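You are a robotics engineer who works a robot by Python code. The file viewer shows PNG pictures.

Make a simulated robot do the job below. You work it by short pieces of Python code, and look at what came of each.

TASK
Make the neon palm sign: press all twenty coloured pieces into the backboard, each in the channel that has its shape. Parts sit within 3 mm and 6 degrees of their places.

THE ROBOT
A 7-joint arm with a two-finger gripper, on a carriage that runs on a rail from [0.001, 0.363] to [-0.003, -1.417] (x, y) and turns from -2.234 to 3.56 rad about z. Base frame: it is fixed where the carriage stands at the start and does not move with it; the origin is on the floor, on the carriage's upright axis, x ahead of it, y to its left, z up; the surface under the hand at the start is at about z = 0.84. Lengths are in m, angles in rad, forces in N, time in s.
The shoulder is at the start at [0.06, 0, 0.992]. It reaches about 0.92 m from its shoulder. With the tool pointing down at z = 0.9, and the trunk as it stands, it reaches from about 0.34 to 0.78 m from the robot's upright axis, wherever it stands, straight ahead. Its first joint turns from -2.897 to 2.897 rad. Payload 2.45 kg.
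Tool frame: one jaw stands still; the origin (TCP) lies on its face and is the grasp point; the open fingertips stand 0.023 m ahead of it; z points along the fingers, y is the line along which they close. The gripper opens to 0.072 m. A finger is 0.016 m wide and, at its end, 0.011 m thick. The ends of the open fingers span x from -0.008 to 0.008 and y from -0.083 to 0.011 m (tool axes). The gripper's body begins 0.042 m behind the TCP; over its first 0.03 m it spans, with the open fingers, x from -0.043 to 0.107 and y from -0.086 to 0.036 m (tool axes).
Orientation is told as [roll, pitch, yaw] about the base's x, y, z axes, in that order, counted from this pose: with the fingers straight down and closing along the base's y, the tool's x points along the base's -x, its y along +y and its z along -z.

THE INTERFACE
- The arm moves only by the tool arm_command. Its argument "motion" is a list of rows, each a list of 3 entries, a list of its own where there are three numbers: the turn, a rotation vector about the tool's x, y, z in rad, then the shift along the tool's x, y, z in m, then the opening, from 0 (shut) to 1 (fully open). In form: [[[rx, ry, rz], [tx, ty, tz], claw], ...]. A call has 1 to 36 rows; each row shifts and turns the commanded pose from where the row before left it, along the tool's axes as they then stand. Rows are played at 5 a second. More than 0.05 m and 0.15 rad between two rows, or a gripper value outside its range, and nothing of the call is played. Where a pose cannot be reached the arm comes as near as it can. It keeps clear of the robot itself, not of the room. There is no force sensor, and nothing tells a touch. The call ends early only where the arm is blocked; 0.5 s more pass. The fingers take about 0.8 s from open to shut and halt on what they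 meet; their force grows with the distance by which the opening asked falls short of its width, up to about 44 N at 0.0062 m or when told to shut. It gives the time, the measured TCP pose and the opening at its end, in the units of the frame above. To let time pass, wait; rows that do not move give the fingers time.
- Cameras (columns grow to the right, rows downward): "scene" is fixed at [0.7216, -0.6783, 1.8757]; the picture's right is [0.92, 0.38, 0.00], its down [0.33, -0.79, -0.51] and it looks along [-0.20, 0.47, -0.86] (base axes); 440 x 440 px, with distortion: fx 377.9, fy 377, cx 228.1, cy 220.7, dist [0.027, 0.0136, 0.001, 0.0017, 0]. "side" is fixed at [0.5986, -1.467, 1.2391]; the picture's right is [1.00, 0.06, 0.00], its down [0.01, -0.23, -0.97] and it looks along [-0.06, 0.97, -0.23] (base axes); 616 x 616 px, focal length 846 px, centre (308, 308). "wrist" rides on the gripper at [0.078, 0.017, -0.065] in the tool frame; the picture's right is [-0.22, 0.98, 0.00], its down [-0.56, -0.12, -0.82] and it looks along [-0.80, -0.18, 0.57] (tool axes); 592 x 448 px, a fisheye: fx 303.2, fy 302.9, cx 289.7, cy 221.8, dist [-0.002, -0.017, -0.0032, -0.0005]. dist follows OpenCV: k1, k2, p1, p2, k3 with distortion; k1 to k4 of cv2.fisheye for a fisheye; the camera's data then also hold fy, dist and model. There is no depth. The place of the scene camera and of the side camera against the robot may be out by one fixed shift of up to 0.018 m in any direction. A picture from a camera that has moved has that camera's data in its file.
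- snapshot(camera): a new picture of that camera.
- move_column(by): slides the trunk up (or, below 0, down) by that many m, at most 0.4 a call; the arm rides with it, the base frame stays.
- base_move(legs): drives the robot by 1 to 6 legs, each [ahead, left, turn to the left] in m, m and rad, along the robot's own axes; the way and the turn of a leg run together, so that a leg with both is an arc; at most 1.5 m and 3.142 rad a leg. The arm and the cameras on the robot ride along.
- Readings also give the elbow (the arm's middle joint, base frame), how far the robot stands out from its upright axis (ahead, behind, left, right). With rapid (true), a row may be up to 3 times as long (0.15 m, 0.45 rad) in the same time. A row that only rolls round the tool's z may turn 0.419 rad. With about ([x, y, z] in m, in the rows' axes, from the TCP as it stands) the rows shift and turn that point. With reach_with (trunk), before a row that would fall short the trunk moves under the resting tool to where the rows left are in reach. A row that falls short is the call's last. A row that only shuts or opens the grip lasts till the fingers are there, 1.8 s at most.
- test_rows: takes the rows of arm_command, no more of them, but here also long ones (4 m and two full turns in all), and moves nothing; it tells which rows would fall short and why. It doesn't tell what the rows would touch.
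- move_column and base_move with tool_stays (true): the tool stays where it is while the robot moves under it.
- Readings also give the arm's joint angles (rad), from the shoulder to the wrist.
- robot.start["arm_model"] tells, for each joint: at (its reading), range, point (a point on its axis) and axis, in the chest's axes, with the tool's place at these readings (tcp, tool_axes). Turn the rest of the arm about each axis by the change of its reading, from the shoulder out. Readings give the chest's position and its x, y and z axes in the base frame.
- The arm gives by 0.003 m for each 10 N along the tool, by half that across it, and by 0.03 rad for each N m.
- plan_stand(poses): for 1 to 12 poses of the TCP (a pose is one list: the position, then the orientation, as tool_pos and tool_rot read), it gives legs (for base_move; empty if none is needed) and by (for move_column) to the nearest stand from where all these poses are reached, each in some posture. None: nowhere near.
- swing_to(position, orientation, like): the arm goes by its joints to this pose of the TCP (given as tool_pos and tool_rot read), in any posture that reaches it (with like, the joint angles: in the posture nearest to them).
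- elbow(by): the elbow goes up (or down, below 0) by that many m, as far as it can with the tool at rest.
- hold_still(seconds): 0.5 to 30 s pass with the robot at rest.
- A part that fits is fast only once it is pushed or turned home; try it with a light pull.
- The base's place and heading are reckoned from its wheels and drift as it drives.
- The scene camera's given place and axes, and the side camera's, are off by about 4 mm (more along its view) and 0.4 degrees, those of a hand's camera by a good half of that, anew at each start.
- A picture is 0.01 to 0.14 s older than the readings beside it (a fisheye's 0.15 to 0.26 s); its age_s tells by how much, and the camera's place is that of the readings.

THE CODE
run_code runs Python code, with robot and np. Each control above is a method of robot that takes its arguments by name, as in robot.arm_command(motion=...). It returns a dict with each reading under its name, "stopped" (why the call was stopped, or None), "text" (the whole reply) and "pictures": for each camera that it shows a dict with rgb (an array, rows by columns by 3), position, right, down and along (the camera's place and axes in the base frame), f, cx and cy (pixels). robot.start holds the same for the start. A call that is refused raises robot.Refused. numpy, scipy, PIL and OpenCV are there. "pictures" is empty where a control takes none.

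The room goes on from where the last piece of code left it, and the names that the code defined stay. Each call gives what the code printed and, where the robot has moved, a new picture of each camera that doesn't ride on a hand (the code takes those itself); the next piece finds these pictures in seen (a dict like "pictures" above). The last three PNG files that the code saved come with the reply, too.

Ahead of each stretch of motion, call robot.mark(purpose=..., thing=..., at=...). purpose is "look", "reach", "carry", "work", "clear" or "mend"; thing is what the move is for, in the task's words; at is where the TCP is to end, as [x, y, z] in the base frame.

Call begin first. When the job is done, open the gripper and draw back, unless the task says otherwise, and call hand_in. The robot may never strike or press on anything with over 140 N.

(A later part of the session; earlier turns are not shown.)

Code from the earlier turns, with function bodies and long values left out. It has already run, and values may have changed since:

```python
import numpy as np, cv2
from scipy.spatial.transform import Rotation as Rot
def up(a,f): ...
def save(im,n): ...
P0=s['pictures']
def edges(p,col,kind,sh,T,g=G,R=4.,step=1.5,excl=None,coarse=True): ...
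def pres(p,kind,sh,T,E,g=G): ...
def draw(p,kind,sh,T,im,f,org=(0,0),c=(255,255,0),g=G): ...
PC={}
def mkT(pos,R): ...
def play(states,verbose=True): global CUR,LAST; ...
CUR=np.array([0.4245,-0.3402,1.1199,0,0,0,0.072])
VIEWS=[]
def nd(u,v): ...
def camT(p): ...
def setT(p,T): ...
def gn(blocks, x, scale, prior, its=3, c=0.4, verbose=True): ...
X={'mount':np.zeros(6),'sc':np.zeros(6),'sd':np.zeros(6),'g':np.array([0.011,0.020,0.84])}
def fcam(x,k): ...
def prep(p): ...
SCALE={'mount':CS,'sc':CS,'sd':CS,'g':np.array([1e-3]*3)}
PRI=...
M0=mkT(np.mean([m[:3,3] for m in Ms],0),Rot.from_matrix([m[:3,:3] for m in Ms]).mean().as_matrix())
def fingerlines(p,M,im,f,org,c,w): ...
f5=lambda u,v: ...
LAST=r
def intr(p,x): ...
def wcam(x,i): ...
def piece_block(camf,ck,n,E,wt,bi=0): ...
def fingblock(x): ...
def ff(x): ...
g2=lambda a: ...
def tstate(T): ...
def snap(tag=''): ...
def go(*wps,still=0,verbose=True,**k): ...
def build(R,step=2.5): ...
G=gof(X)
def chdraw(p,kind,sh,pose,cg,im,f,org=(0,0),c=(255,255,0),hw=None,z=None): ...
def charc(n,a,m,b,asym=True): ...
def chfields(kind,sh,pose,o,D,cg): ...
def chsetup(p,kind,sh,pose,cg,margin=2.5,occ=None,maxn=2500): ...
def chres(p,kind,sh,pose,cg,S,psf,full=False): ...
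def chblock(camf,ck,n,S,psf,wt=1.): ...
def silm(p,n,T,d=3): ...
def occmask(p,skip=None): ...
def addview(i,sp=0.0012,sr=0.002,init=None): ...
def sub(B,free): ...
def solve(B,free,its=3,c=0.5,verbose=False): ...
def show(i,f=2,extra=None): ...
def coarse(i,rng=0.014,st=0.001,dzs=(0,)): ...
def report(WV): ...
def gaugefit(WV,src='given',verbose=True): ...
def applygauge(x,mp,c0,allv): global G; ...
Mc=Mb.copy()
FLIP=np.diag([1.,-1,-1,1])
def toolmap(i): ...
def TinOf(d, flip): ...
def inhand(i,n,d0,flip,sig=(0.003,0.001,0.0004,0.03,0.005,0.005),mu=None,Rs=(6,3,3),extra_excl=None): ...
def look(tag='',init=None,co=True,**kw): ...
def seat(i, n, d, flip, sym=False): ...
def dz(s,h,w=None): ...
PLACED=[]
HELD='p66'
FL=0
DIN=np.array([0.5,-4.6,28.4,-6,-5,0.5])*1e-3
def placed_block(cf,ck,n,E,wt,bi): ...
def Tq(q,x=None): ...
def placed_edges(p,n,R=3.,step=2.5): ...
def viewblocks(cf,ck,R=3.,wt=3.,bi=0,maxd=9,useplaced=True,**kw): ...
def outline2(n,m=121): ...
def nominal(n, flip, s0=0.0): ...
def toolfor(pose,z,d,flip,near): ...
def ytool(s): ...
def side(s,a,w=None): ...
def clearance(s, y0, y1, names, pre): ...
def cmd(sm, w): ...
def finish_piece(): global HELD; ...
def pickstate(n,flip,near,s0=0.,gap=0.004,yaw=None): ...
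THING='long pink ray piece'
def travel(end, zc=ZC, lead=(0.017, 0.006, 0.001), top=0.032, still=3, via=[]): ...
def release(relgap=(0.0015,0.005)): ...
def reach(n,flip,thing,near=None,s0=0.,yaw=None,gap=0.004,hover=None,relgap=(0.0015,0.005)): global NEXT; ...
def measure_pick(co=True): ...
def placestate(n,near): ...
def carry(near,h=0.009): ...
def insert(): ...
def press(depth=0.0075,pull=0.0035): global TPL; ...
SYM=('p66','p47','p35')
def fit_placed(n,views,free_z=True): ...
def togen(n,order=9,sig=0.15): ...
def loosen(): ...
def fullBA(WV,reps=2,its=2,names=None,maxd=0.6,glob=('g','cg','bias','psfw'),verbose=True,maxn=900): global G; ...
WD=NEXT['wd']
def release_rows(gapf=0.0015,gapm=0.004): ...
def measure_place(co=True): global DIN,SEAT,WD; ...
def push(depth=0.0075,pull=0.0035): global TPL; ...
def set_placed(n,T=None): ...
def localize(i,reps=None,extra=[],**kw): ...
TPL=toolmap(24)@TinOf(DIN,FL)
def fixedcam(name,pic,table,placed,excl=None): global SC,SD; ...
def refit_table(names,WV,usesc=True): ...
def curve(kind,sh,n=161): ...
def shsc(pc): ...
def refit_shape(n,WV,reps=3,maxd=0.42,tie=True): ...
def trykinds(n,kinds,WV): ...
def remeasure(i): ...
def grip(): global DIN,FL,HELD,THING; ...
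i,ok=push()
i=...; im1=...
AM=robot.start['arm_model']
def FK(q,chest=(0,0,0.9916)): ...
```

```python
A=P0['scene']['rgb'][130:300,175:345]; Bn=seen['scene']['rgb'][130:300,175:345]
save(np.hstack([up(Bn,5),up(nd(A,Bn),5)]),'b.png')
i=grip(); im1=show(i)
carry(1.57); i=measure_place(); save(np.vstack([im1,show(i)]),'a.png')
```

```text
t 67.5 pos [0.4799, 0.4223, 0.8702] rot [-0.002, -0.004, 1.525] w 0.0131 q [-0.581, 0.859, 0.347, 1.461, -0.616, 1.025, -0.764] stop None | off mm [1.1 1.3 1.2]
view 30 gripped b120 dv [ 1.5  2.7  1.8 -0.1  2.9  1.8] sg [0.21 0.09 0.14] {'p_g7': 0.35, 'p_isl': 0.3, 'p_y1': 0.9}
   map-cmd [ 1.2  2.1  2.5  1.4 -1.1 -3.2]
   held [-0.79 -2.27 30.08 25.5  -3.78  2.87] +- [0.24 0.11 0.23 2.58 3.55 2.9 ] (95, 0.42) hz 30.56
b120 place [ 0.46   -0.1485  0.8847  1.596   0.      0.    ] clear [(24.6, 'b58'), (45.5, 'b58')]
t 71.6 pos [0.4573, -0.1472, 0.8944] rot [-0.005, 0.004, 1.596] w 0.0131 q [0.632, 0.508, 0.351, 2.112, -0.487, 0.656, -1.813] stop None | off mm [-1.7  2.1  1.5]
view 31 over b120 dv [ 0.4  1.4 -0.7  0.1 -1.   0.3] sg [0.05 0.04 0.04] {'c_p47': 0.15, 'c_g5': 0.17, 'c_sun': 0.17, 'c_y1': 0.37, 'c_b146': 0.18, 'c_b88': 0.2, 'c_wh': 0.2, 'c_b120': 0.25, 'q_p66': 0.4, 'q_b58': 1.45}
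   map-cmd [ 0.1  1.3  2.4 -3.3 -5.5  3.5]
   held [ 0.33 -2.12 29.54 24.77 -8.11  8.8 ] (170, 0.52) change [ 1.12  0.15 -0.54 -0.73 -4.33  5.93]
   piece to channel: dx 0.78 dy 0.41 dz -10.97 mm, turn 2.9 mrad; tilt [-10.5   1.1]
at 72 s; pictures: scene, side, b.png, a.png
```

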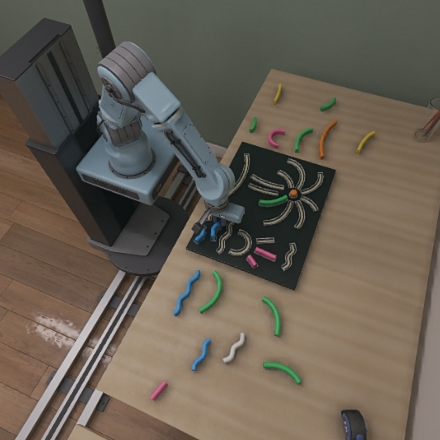

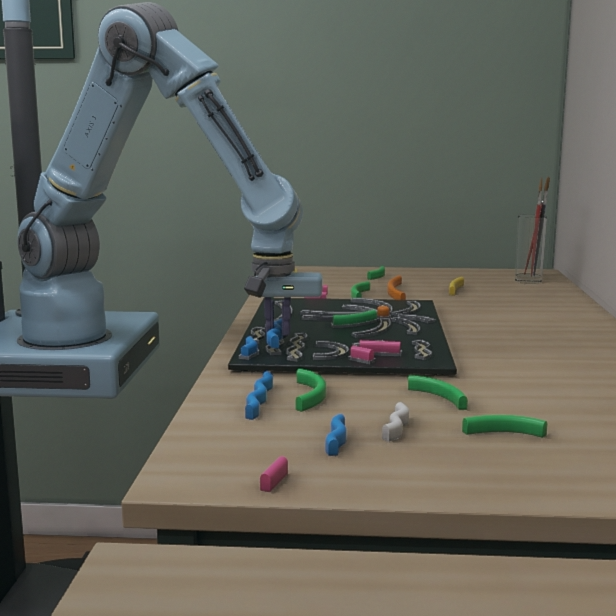

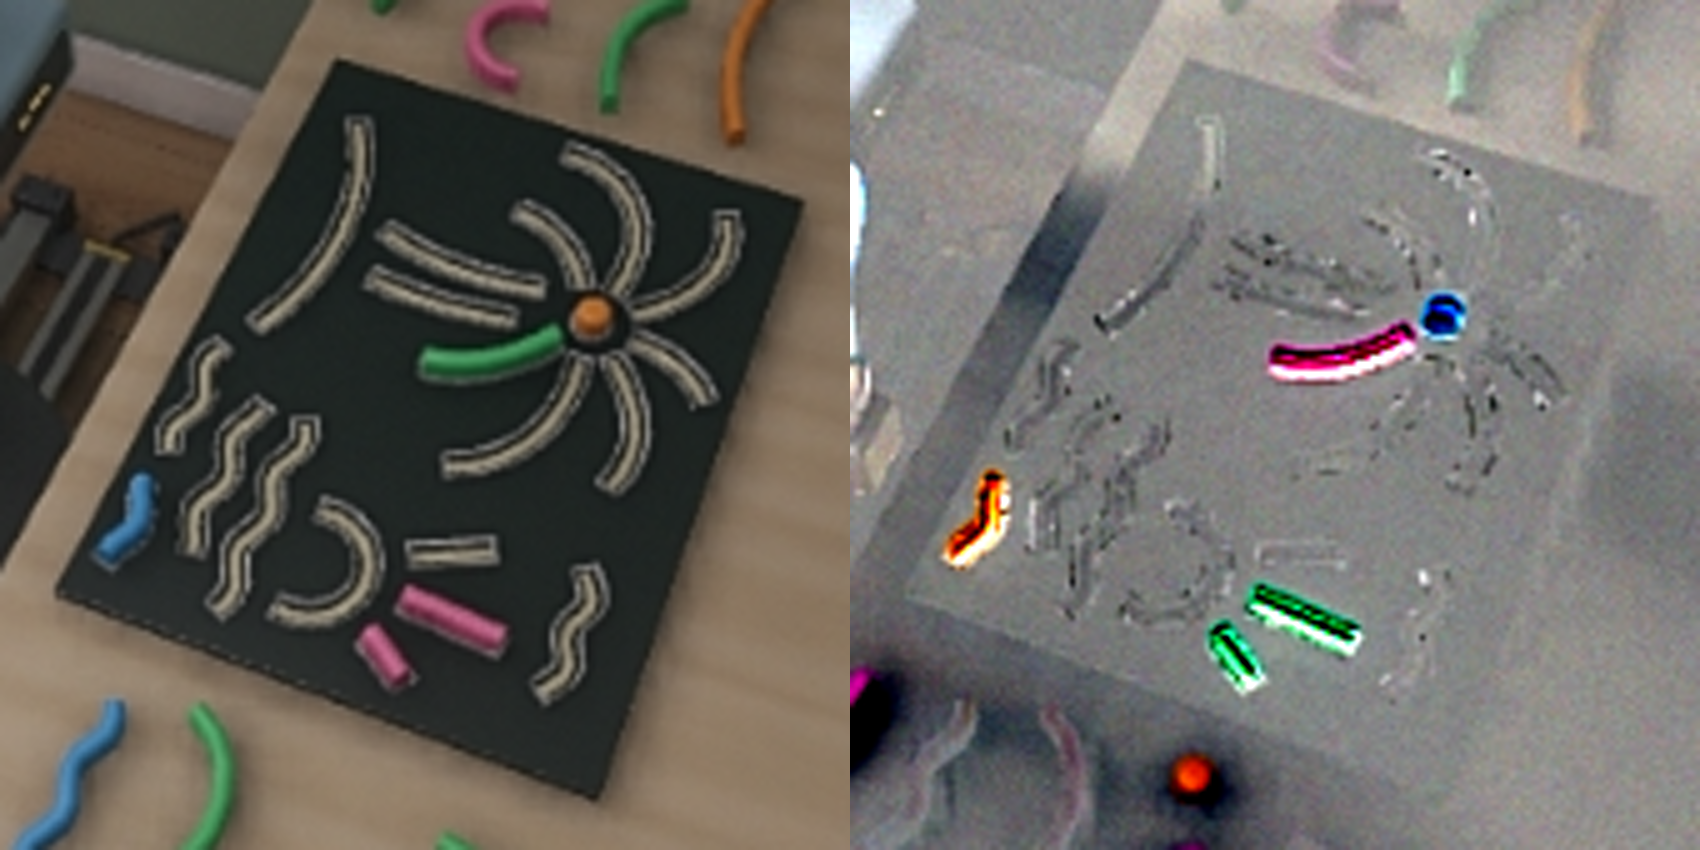

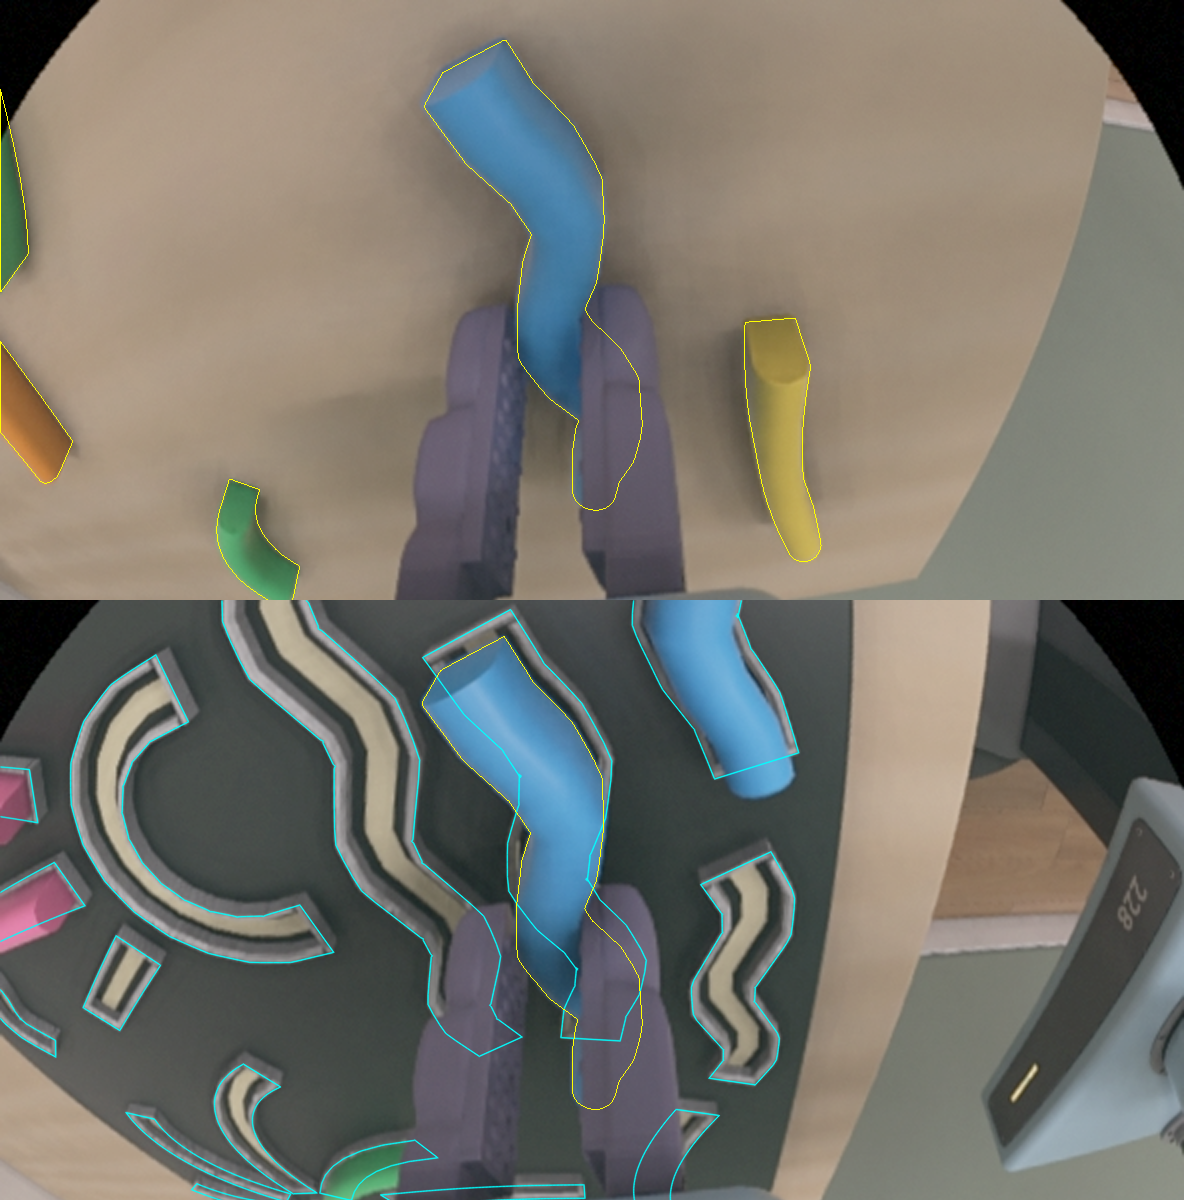

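```python
fit_placed('b58',[31]); print(localize(31)[1])
for j in (30,31):
    d,sg_,q,E=inhand(j,'b120',DIN,FL,sig=(0.002,0.001,0.001,0.03,0.01,0.01)); print(j,(d*1000).round(2),(sg_*1000).round(2),q)
DIN=d; VIEWS[31]['Tin']=TinOf(DIN,FL); SEAT=seat(31,'b120',DIN,FL)
p=wcam(X,31); im=show(31,4); draw(p,PC['b58']['kind'],X['s_b58'],Tq(X['q_b58']),im,4,g=G,c=(255,0,255)); save(im[:1000,700:1700],'a.png')
```

```text
seated b58 off [ 0.56 -0.76 -5.78  1.99  6.26  0.  ] +- [ 0.08  0.3   2.99  0.39 11.15] [(97, 0.21)]
{'c_p47': 0.15, 'c_g5': 0.17, 'c_sun': 0.17, 'c_y1': 0.37, 'c_b146': 0.19, 'c_b88': 0.2, 'c_wh': 0.2, 'c_b120': 0.21, 'q_p66': 0.4, 'q_b58': 0.23}
30 [-0.01 -2.   29.3  23.42 -8.82  4.95] [0.23 0.11 0.23 2.41 6.19 3.15] (94, 0.29)
31 [ 0.78 -1.96 28.71 28.91 -6.47 19.86] [0.08 0.07 0.15 1.4  2.21 1.59] (176, 0.31)
   piece to channel: dx 0.95 dy 1.18 dz -11.94 mm, turn 6.9 mrad; tilt [-23.2   0.3]
at 72 s; pictures: a.png
```

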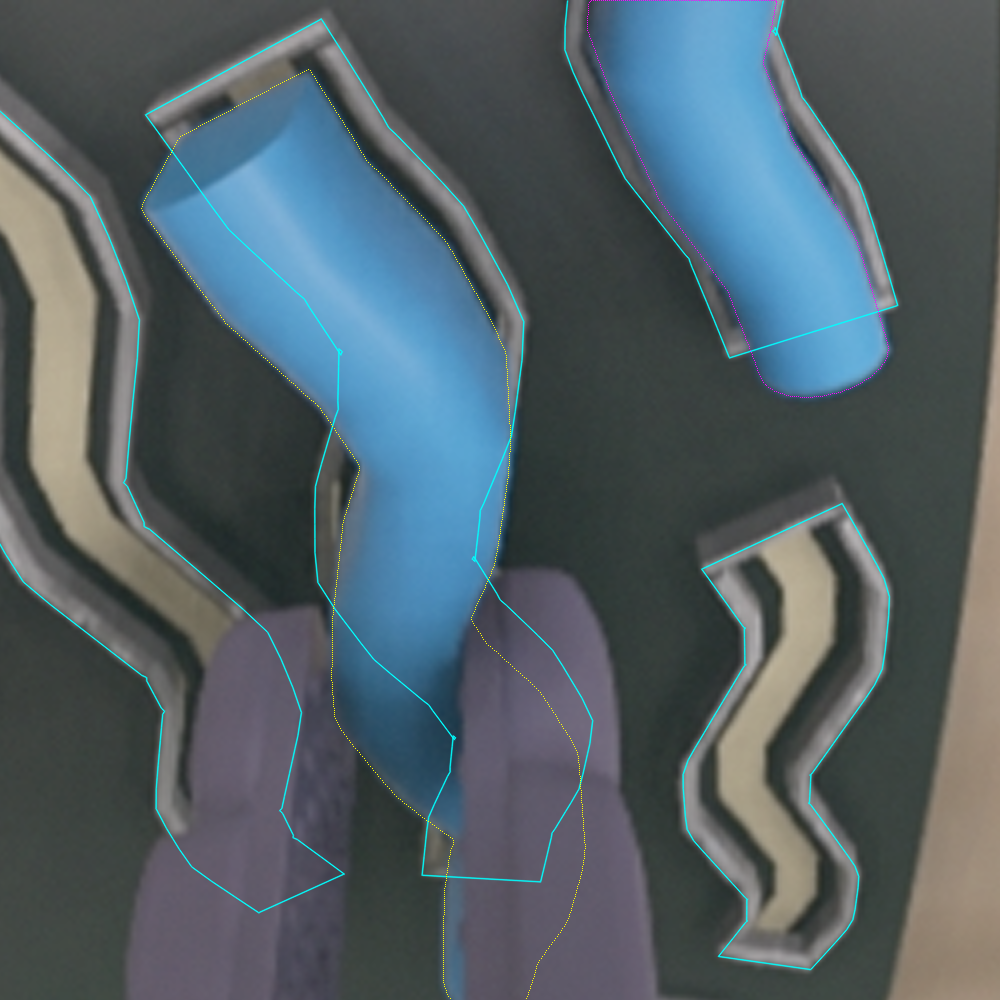

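```python
lib21=r'''
def inhand(i,n,d0,flip,sig=(0.003,0.001,0.0004,0.03,0.005,0.005),mu=None,Rs=(6,3,3),extra_excl=None):
    p=setT(VIEWS[i],FLIP@Mc); prep(p); pc=PC[n]; x={'d':np.array(d0,float),'b':np.array([X['bias'][0]])}; mu=np.array(d0 if mu is None else mu,float)
    ex=p['excl'] if extra_excl is None else p['excl']|extra_excl
    for R in Rs:
        E=edges(p,pc['col'],pc['kind'],X['s_'+n],FLIP@TinOf(x['d'],flip),G,R=R,step=1.5,excl=ex)
        f=lambda x:pres(p,pc['kind'],X['s_'+n],FLIP@TinOf(x['d'],flip),E,G)-x['b'][0]
        sg,allr=gn([(['d','b'],f,1.)],x,{'d':np.array([1e-3]*3+[0.01]*3),'b':np.array([0.3])},{'d':(mu,np.array(sig)),'b':(np.array([0.]),np.array([0.5]))},its=4,c=0.4 if R<4 else 1.2,verbose=False)
    return x['d'],sg['d'],(len(E),round(float(np.sqrt(np.mean(allr[0]**2))),2),round(float(x['b'][0]),2)),E
def zread(i):
    v=VIEWS[i]; r=v['read']
    return np.array([(camT(v)@np.linalg.inv(M0))[2,3],r['tool_pos'][2],FK(r['joint angles'],r['chest position'])[2,3]])-v['cur'][2]
def push(depth=0.009,pull=0.004,hold=3):
    global TPL
    S=SEAT; robot.mark(purpose='work',thing=THING,at=S[:3].tolist()); free=zread(len(VIEWS)-1).mean()
    play([dz(S,h) for h in [0.0065,0.003,-0.001,-0.005]+[-depth]*hold+[0.001]+[pull]*4])
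    return check(free)
def check(free):
    global TPL
    i=look('pull '+HELD,co=False); seat(i,HELD,DIN,FL,sym=HELD in SYM); TPL=toolmap(i)@TinOf(DIN,FL)
    up_=TPL[2,3]-X['cg'][0]; zr=zread(i); ok=up_<0.0017 and zr.mean()-free<-0.0015
    print('   FAST' if ok else '   NOT FAST?','height %.2f'%(up_*1000),'held back by',((zr-free)*1000).round(1)); return i,ok
'''
open('lib21.py','w').write(lib21); exec(lib21)
mu=np.array([-0.0003,-0.0022,0.0303,0.025,0,0])
for j in (30,31):
    d,sg_,q,E=inhand(j,'b120',mu,FL,sig=(0.002,0.001,0.0004,0.03,0.003,0.003)); print(j,(d*1000).round(2),(sg_*1000).round(2),q)
DIN=d; VIEWS[31]['Tin']=TinOf(DIN,FL); SEAT=seat(31,'b120',DIN,FL)
```

```text
30 [-0.56 -2.26 30.19 21.96 -0.23 -0.23] [0.28 0.13 0.31 3.09 2.86 2.76] (93, 0.22, 0.25)
31 [-0.26 -2.15 30.08 19.93  0.12  0.36] [0.09 0.1  0.22 2.33 2.82 2.68] (171, 0.49, 0.62)
   piece to channel: dx 0.77 dy 0.14 dz -10.58 mm, turn -2.2 mrad; tilt [-3.6 -5.7]
at 72 s; pictures: none, as the robot has not moved
```

```python
S=SEAT; free=zread(31).mean(); robot.mark(purpose='work',thing=THING,at=S[:3].tolist())
play([dz(S,h) for h in [0.0065,0.003,-0.001,-0.005,-0.009,-0.009,-0.009]])
i=look('press b120',co=False); seat(i,HELD,DIN,FL); print(zread(i)*1000, LAST['chest position'])
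play([dz(S,h) for h in [0.001,0.004,0.004,0.004,0.004]])
i,ok=check(free); print(LAST['chest position']); save(np.vstack([show(i-1),show(i)]),'a.png')
```

```text
t 73.1 pos [0.4583, -0.1481, 0.8838] rot [-0.01, 0.001, 1.597] w 0.0131 q [0.623, 0.532, 0.34, 2.114, -0.494, 0.623, -1.794] stop None | off mm [-1.5  1.1 10.5]
view 32 press b120 dv [ 1.7  0.2  0.8 -0.9 -2.2  1.9] sg [0.04 0.03 0.03] {'c_p47': 0.16, 'c_sun': 0.17, 'c_b146': 0.21, 'c_b88': 0.21, 'c_b120': 0.21, 'q_b58': 0.35}
   map-cmd [ 0.2  1.3 11.5  2.3 -9.   1.5]
   piece to channel: dx -0.15 dy -0.07 dz -0.14 mm, turn -5.7 mrad; tilt [-1.7 -9.2]
[11.66932564 10.50501853 10.78364598] [-0.0008, 0.0, 0.9925]
t 74.2 pos [0.4591, -0.1482, 0.887] rot [-0.004, 0.004, 1.596] w 0.0131 q [0.625, 0.524, 0.342, 2.114, -0.494, 0.637, -1.799] stop None | off mm [-0.7  1.   0.7]
view 33 pull b120 dv [ 0.7  0.3  0.7 -1.1 -1.4  1.8] sg [0.04 0.03 0.03] {'c_p47': 0.15, 'c_sun': 0.17, 'c_b146': 0.19, 'c_b88': 0.21, 'c_wh': 0.22, 'c_b120': 0.19, 'q_p66': 0.38, 'q_b58': 0.31}
   map-cmd [ 0.4  0.8  1.7 -0.5 -5.2  2.2]
   piece to channel: dx -0.26 dy 0.45 dz -3.37 mm, turn -2.9 mrad; tilt [-2.4 -5.4]
   NOT FAST? height 3.37 held back by [ 0.3 -0.7 -1.2]
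[0.0002, -0.0005, 0.9916]
at 74 s; pictures: scene, side, a.png
```

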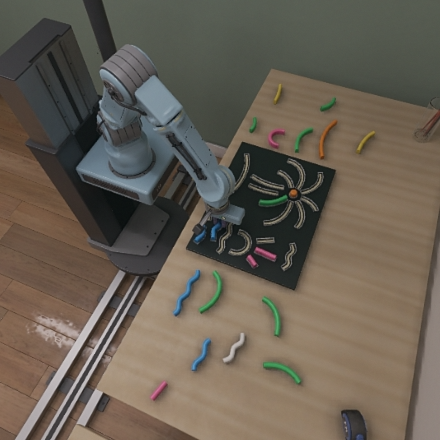

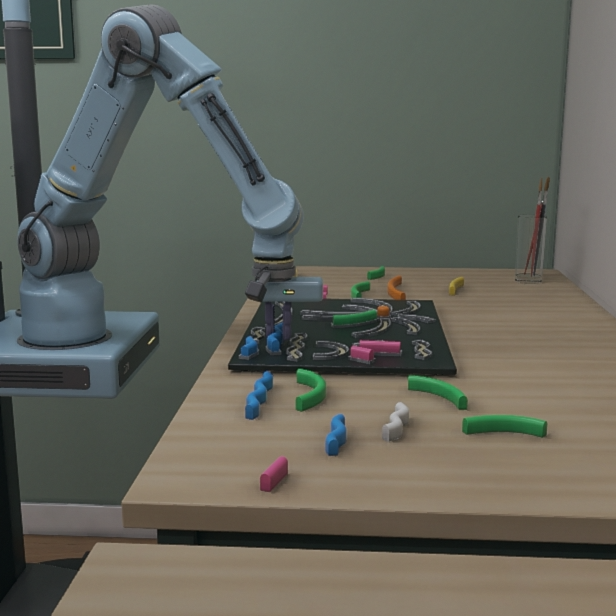

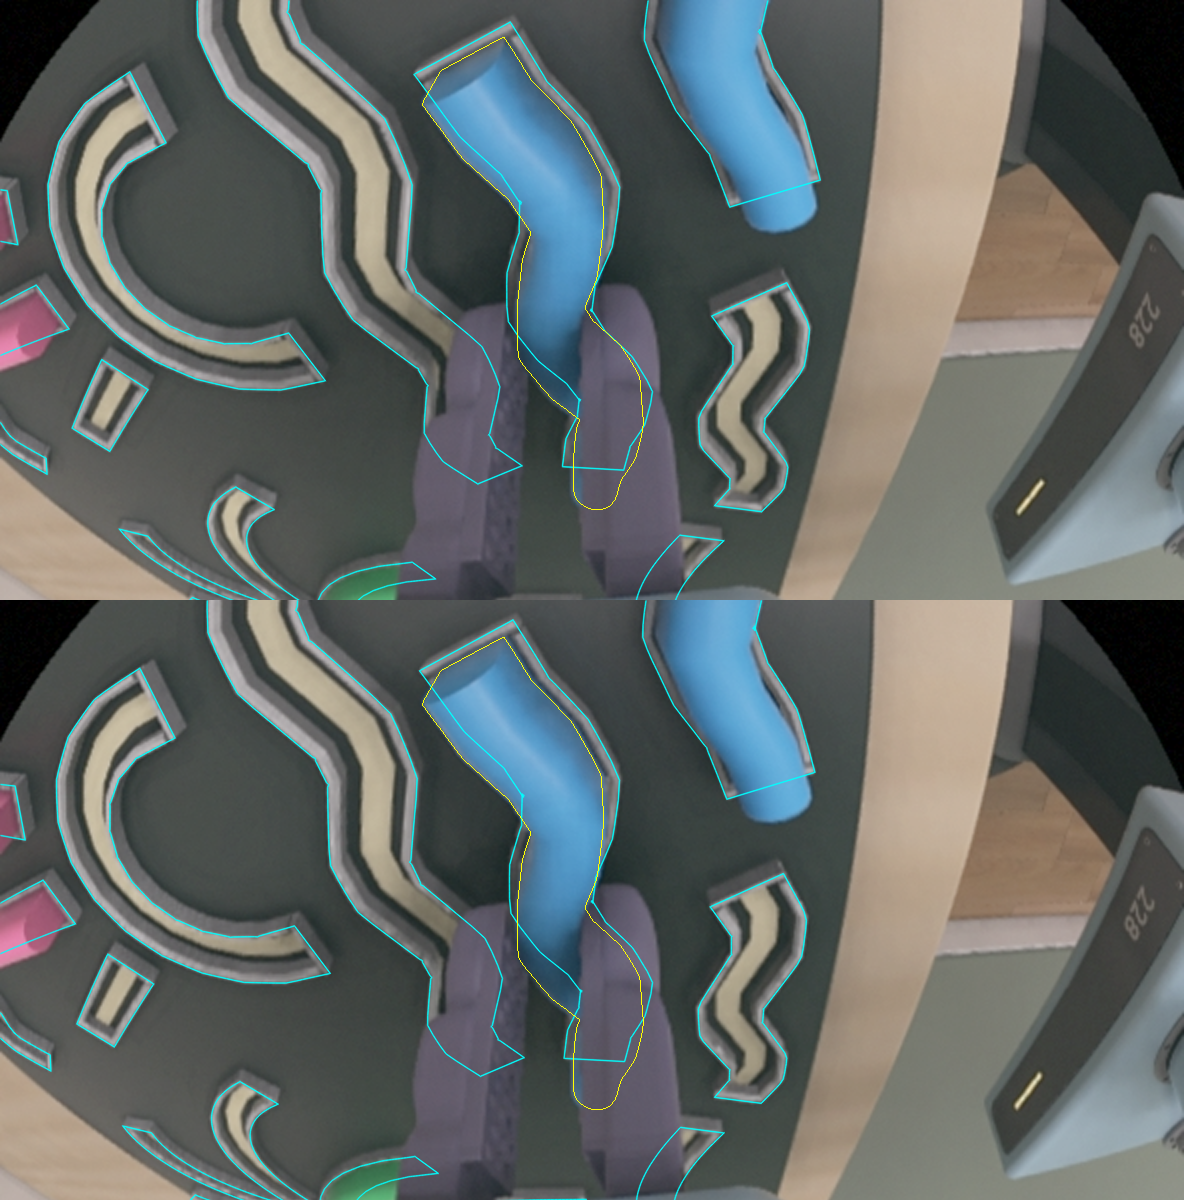

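```python
robot.mark(purpose='mend',thing=THING,at=S[:3].tolist())
play([dz(S,h) for h in [0.0,-0.005,-0.009,-0.009,-0.009,-0.009]])
i=look('press b120',co=False); seat(i,HELD,DIN,FL); print(zread(i)*1000)
play([dz(S,h) for h in [-0.002,0.001,0.0022,0.0022,0.0022,0.0022]])
i,ok=check(free)
```

```text
t 75.5 pos [0.4585, -0.1485, 0.8835] rot [-0.01, 0.004, 1.598] w 0.0131 q [0.621, 0.534, 0.339, 2.115, -0.496, 0.618, -1.789] stop None | off mm [-1.3  0.7 10.2]
view 34 press b120 dv [ 1.5  1.4  0.2 -1.4 -0.7  1.2] sg [0.04 0.03 0.03] {'c_p47': 0.17, 'c_sun': 0.17, 'c_b146': 0.21, 'c_b88': 0.21, 'c_b120': 0.2, 'q_b58': 0.37}
   map-cmd [  0.3   0.9  11.1   1.  -11.7   3.1]
   piece to channel: dx -0.31 dy 0.41 dz 0.20 mm, turn -4.4 mrad; tilt [ -3.2 -11.9]
[ 9.96201172 10.20501853  9.71791233]
t 76.8 pos [0.4586, -0.1484, 0.8837] rot [-0.003, 0.005, 1.597] w 0.0131 q [0.621, 0.531, 0.339, 2.115, -0.497, 0.628, -1.792] stop None | off mm [-1.2  0.8 -0.8]
view 35 pull b120 dv [ 0.8  1.2  1.6 -0.5 -1.  -0.2] sg [0.04 0.03 0.03] {'c_p47': 0.15, 'c_sun': 0.17, 'c_b146': 0.2, 'c_b88': 0.21, 'c_b120': 0.19, 'q_b58': 0.34}
   map-cmd [ 0.4  0.9  0.1 -0.4 -4.6  3.7]
   piece to channel: dx -0.22 dy 0.37 dz 0.09 mm, turn -3.0 mrad; tilt [-4.  -4.8]
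   FAST height -0.09 held back by [-1.5 -2.2 -2.1]
at 77 s; pictures: scene, side
```

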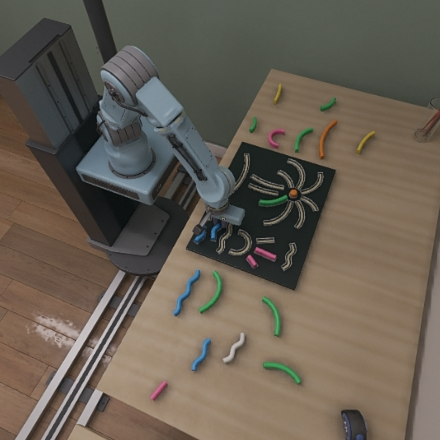

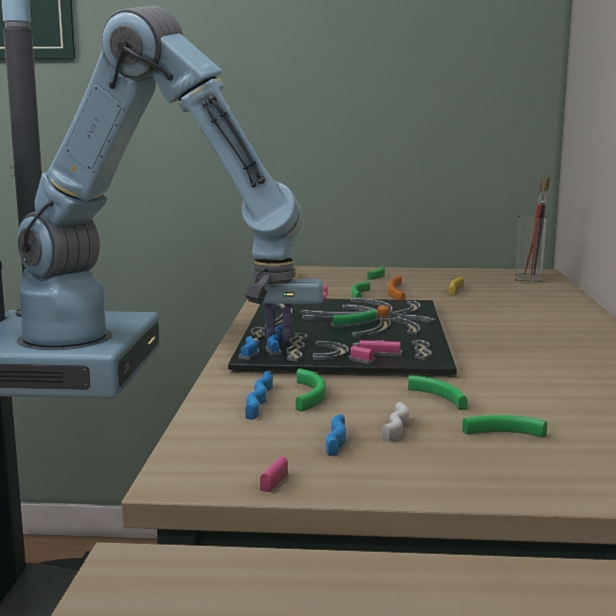

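```python
lib22=r'''
def release_rows(gapf=0.0015,gapm=0.004):
    w=max(LAST['grip_width']+0.001,WD)+gapf+gapm; s=SEAT.copy(); s[6]=0
    return [s,s,dz(s,0,w),side(dz(s,0.002),gapf,w)]
def push(depth=0.0085,pull=0.0023,hold=3,purpose='work',lead=(0.0065,0.003,-0.001,-0.005)):
    global SEAT,TPL
    S=SEAT; robot.mark(purpose=purpose,thing=THING,at=S[:3].tolist())
    play([dz(S,h) for h in list(lead)+[-depth]*hold])
    i=look('press '+HELD,co=False); seat(i,HELD,DIN,FL,sym=HELD in SYM); h0=(toolmap(i)@TinOf(DIN,FL))[2,3]-X['cg'][0]; z0=zread(i)+CUR[2]
    if h0>0.0016: print('   NOT DOWN',h0); return i,False
    SEAT=S=dz(S,h0)
    play([dz(S,h) for h in [-0.002,0.001,pull,pull,pull]])
    j=look('pull '+HELD,init=X['v%d'%i],co=False); seat(j,HELD,DIN,FL,sym=HELD in SYM); TPL=toolmap(j)@TinOf(DIN,FL)
    rise=TPL[2,3]-X['cg'][0]-h0; rr=zread(j)+CUR[2]-z0; ok=rise<0.0006 and rr.mean()<0.0008
    print('   FAST' if ok else '   NOT FAST?','depth %.2f rise %.2f'%(h0*1000,rise*1000),'read rise',(rr*1000).round(1)); return j,ok
def fit_placed(n,views,verbose=True,keep=True):
    old=PRI['q_'+n]; q0=X['q_'+n].copy(); PRI['q_'+n]=(old[0],np.array([1e-3,1e-3,0.02*(n!='dot'),0.002,0.01*(n!='dot'),0]))
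    X['b_']=np.zeros(1); SCALE['b_']=np.array([0.3]); PRI['b_']=(np.array([0.2]),np.array([0.25]))
    for R in (4,3):
        B=[]
        for i in views:
            p=wcam(X,i) if not isinstance(i,dict) else i
            if n not in p['placed']: continue
            E=placed_edges(p,n,R=R,step=1.5)
            if len(E)>8: B.append((['q_'+n,'b_'],lambda x,p=p,E=E:pres(p,PC[n]['kind'],x['s_'+n],Tq(x['q_'+n]),E,G)-x['b_'][0],1.))
        if not B: PRI['q_'+n]=old; return None
        sg,allr=solve(B,['q_'+n,'b_'],its=4,c=0.5)
    PRI['q_'+n]=old; q=X['q_'+n].copy()
    if verbose: print('   seated',n,'off',((q-np.r_[X['c_'+n],0,0,0])*1000).round(2)[:5],'+-',(sg['q_'+n]*1000).round(2)[:5],'bias',X['b_'].round(2),[(len(r),round(float(np.sqrt(np.mean(r**2))),2)) for r in allr])
    if not keep: X['q_'+n][:]=q0
    return q
'''
open('lib22.py','w').write(lib22); exec(lib22)
fit_placed('b58',[31,32,33,34,35]); fit_placed('p66',[12,17,19,20,27,31]); fit_placed('p35',[27,28,31,33],keep=False)
d,wd=nominal('b58',1); sm=toolfor(X['q_b58'][:3],X['cg'][0],d,1,CUR[3]); print(sm,clearance(sm,0.003,wd+0.003,['b120'],'c_'))
```

```text
seated b58 off [ 0.5  -0.47 -4.94  1.08 10.15] +- [0.04 0.11 1.8  0.19 4.78] bias [0.11] [(97, 0.21), (109, 0.24), (108, 0.28), (116, 0.24), (115, 0.27)]
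   seated p66 off [ 0.05 -0.08 -7.34  0.62  0.85] +- [0.12 0.04 1.74 0.12 2.65] bias [0.28] [(84, 0.14), (50, 0.22), (82, 0.17), (80, 0.16), (30, 0.13), (22, 0.11)]
   seated p35 off [-0.36  0.14 -4.84  0.93  0.97] +- [ 0.67  0.36 17.07  0.38  9.25] bias [0.18] [(14, 0.17), (10, 0.14)]
[ 0.42548011 -0.20240475  0.88458896  1.56700609  0.          0.        ] [(30.4, 'b120'), (3.8, 'b120')]
at 77 s; pictures: none, as the robot has not moved
```

```python
SEAT=dz(SEAT,-0.0002); OFF=np.array([0.0009,0.0009,0.0013]); release()
g_=side(cmd(dz(sm,0.0008),wd+0.0055),0.0025)
robot.mark(purpose='mend',thing='small blue wave piece',at=g_[:3].tolist())
play(travel(g_,zc=0.918,top=0.022,lead=(0.012,0.004,0.001)))
i=look('regrip b58'); fit_placed('b58',[i]); fit_placed('b120',[i])
want=toolfor(X['q_b58'][:3],X['cg'][0]+0.0006,d,1,CUR[3]); dl=want-tstate(toolmap(i)); print((dl*1000).round(1))
p=wcam(X,i); im=show(i)
for n in PLACED: draw(p,PC[n]['kind'],X['s_'+n],Tq(X['q_'+n]),im,2,g=G,c=(255,0,255))
save(im,'a.png')
```

```text
t 80.2 pos [0.4212, -0.2018, 0.8843] rot [0.003, 0.004, 1.564] w 0.0204 q [0.77, 0.511, 0.33, 2.152, -0.489, 0.609, -1.908] stop None | off mm [-0.9  1.5  0.2]
view 36 regrip b58 dv [ 1.1 -0.4 -1.   2.5  0.6  1. ] sg [0.08 0.05 0.13] {'c_p47': 0.16, 'c_sun': 0.17, 'c_b146': 0.2, 'q_p66': 0.3, 'q_b58': 0.41, 'q_b120': 0.73}
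   map-cmd [ 0.   1.1  0.7 -4.4  3.8  3.6]
   seated b58 off [ 0.42 -0.29 -1.72  0.83 -5.54] +- [0.23 0.6  4.48 0.62 7.94] bias [0.13] [(90, 0.33)]
   seated b120 off [ 0.46 -0.34  3.18  0.51 -0.64] +- [0.28 0.48 3.79 0.43 5.35] bias [0.21] [(39, 0.74)]
[ 3.3 -0.1  0.4  7.6 -3.8 -3.6]
at 80 s; pictures: scene, side, a.png
```

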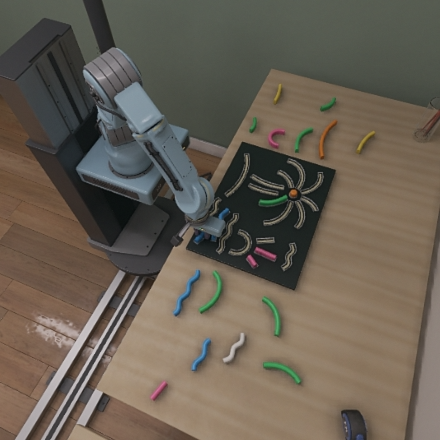

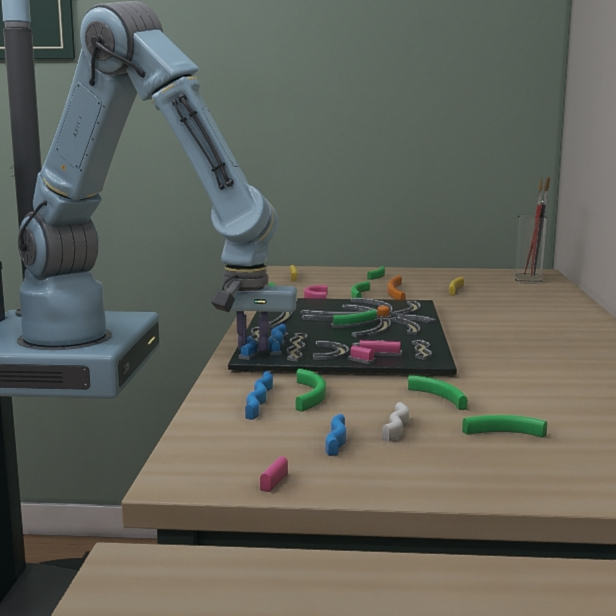

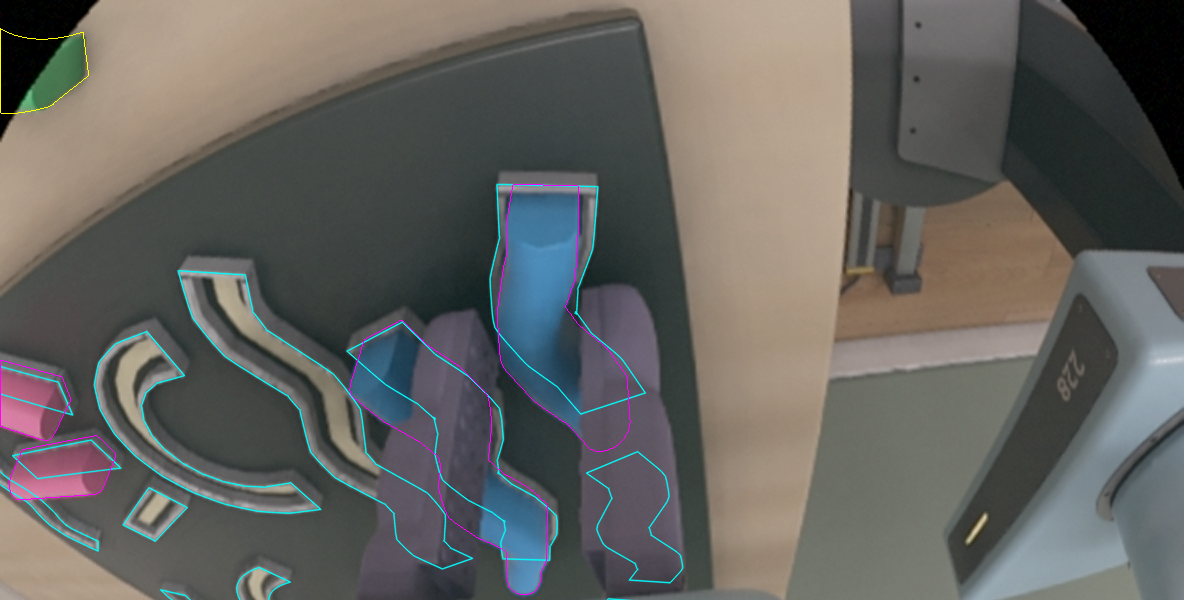

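```python
s1=CUR.copy(); s1[:4]+=dl[:4]; s1[6]=wd+0.004; s2=s1.copy(); s2[6]=0
play([s1,s2]); PLACED.remove('b58'); HELD='b58'; FL=1; THING='small blue wave piece'; WD=wd; DIN=d.copy()
i=look('regripped b58',co=False); Tt=toolmap(i); D=np.linalg.inv(Tt)@Tq(X['q_b58']); DIN[:2]=D[:2,3]; DIN[2]=Tt[2,3]-X['cg'][0]-0.0006
DIN[3]=Rot.from_matrix(D[:3,:3]@np.linalg.inv(TinOf(np.zeros(6),1)[:3,:3])).as_rotvec()[2]; print(DIN*1000)
SEAT=dz(CUR,-0.0006); i,ok=push(purpose='mend',lead=(-0.004,)); save(show(i),'a.png')
```

```text
t 81.1 pos [0.4243, -0.2026, 0.8838] rot [-0.005, 0.001, 1.573] w 0.0135 q [0.775, 0.515, 0.339, 2.145, -0.485, 0.611, -1.922] stop None | off mm [-1.1  0.8 -0.7]
view 37 regripped b58 dv [ 1.   0.8 -0.6  0.3  0.2  1.6] sg [0.1  0.06 0.12] {'c_p47': 0.17, 'c_sun': 0.17, 'c_b146': 0.24, 'c_b58': 0.22, 'q_p66': 0.31, 'q_b120': 0.5}
   map-cmd [-0.8  0.8  0.7 -1.2 -2.7  0. ]
[-0.35820762 -2.94519227 30.05353179  3.82583171  0.          0.        ]
t 82.0 pos [0.4243, -0.2026, 0.8838] rot [-0.007, 0.002, 1.573] w 0.0131 q [0.775, 0.518, 0.337, 2.145, -0.487, 0.606, -1.918] stop None | off mm [-1.1  0.8  8.4]
view 38 press b58 dv [ 0.2  1.   0.6 -1.4  0.1  0.5] sg [0.08 0.05 0.1 ] {'c_p47': 0.15, 'c_sun': 0.17, 'c_b146': 0.24, 'c_b58': 0.18, 'q_p66': 0.37, 'q_p35': 0.27, 'q_b120': 0.53}
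   map-cmd [-0.6  0.9  9.7 -2.3 -6.6  0.1]
   piece to channel: dx -0.75 dy 0.17 dz -0.47 mm, turn 2.8 mrad; tilt [-0.1 -6.6]
t 83.2 pos [0.4236, -0.2016, 0.8849] rot [0.002, 0.002, 1.575] w 0.0131 q [0.773, 0.515, 0.339, 2.138, -0.49, 0.627, -1.925] stop None | off mm [-1.8  1.8 -1.8]
view 39 pull b58 dv [ 0.9  0.9  0.1  0.9 -2.6 -1.8] sg [0.07 0.03 0.07] {'c_p47': 0.16, 'c_sun': 0.17, 'c_b146': 0.24, 'c_b58': 0.19, 'q_p66': 0.31, 'q_p35': 0.22, 'q_b120': 0.74}
   map-cmd [ 0.1  0.8 -0.1 -1.6  0.8  1.6]
   piece to channel: dx -1.21 dy 0.32 dz -1.99 mm, turn 2.1 mrad; tilt [-1.6  0.8]
   NOT FAST? depth 0.47 rise 1.52 read rise [1.5 1.1 1.3]
at 83 s; pictures: scene, side, a.png
```

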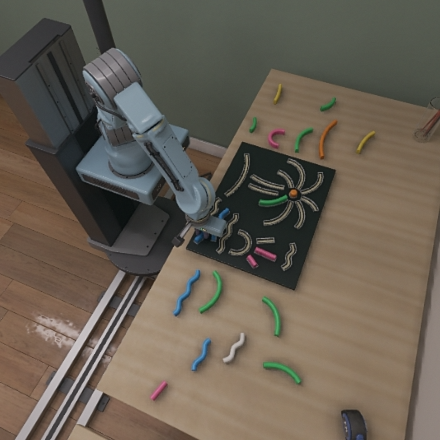

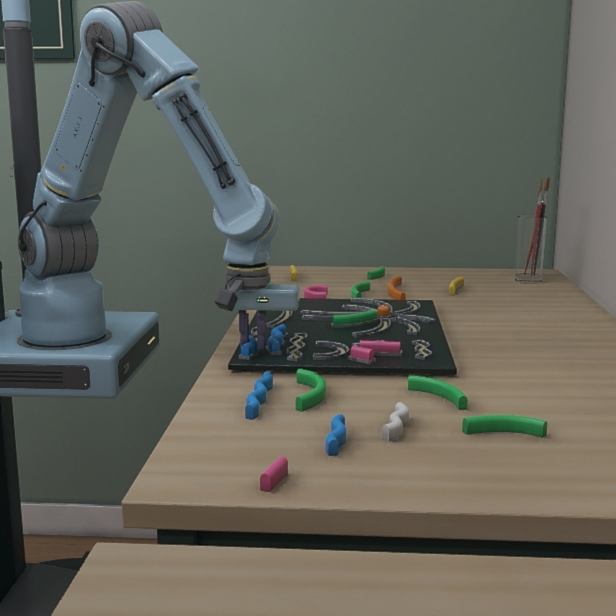

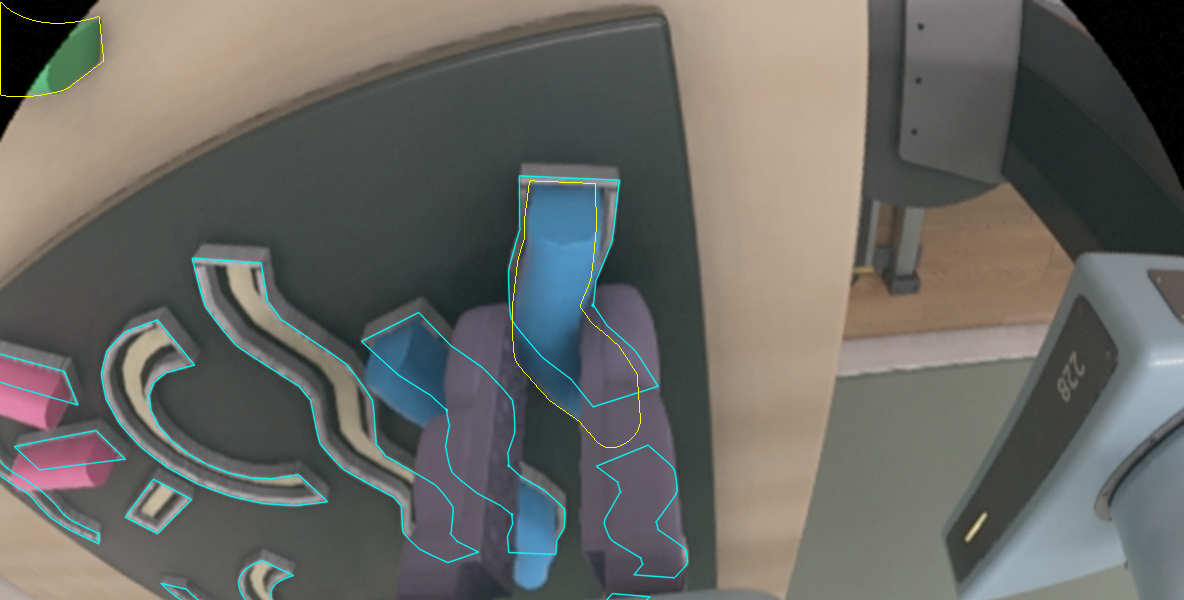

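```python
DIN[1]=-0.0022; S=SEAT.copy(); S[0]-=0.0004; S[1]+=0.0002
robot.mark(purpose='mend',thing=THING,at=S[:3].tolist())
play([dz(S,h) for h in [0,-0.005,-0.010,-0.012,-0.012,-0.012,-0.012,-0.012]])
i=look('press b58',co=False); seat(i,HELD,DIN,FL); h0=(toolmap(i)@TinOf(DIN,FL))[2,3]; z0=zread(i)+CUR[2]
play([dz(S,h) for h in [-0.007,-0.003,-0.001,0.0005,0.0016,0.0016,0.0016,0.0016]])
j=look('pull b58',co=False); seat(j,HELD,DIN,FL); print('rise',((toolmap(j)@TinOf(DIN,FL))[2,3]-h0)*1000,(zread(j)+CUR[2]-z0)*1000)
save(np.hstack([up(g2(VIEWS[j]['rgb'][60:250,200:350]),5),up(nd(VIEWS[j]['rgb'],VIEWS[i]['rgb'])[60:250,200:350],5)]),'a.png')
```

```text
t 84.8 pos [0.4245, -0.2024, 0.8845] rot [-0.007, 0.005, 1.573] w 0.0131 q [0.773, 0.52, 0.337, 2.143, -0.489, 0.606, -1.915] stop None | off mm [-0.5  0.8 12.1]
view 40 press b58 dv [ 0.8  0.2 -0.6  0.   0.7  0.2] sg [0.08 0.04 0.12] {'c_p47': 0.17, 'c_sun': 0.18, 'c_b146': 0.24, 'c_b58': 0.18, 'q_p66': 0.38, 'q_p35': 0.26, 'q_b120': 0.59}
   map-cmd [ 0.3  0.7 12.4 -1.  -6.3  2.7]
   piece to channel: dx -0.51 dy 0.24 dz -0.16 mm, turn 1.5 mrad; tilt [-2.7 -6.3]
t 86.5 pos [0.4249, -0.2025, 0.886] rot [0.001, -0.001, 1.575] w 0.0131 q [0.78, 0.515, 0.344, 2.138, -0.487, 0.628, -1.93] stop None | off mm [-0.1  0.7 -0. ]
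view 41 pull b58 dv [-0.2  0.   0.4  0.8 -0.6  1.4] sg [0.09 0.03 0.13] {'c_p47': 0.15, 'c_sun': 0.17, 'c_b146': 0.23, 'c_b58': 0.16, 'q_p66': 0.39, 'q_p35': 0.32, 'q_b120': 0.52}
   map-cmd [ 0.5  0.4  1.3 -1.2  1.4 -1.4]
   piece to channel: dx -0.46 dy 0.42 dz -2.63 mm, turn 1.7 mrad; tilt [1.4 1.5]
rise 2.4661866572569524 [3.23575157 1.5        1.83627944]
at 87 s; pictures: scene, side, a.png
```

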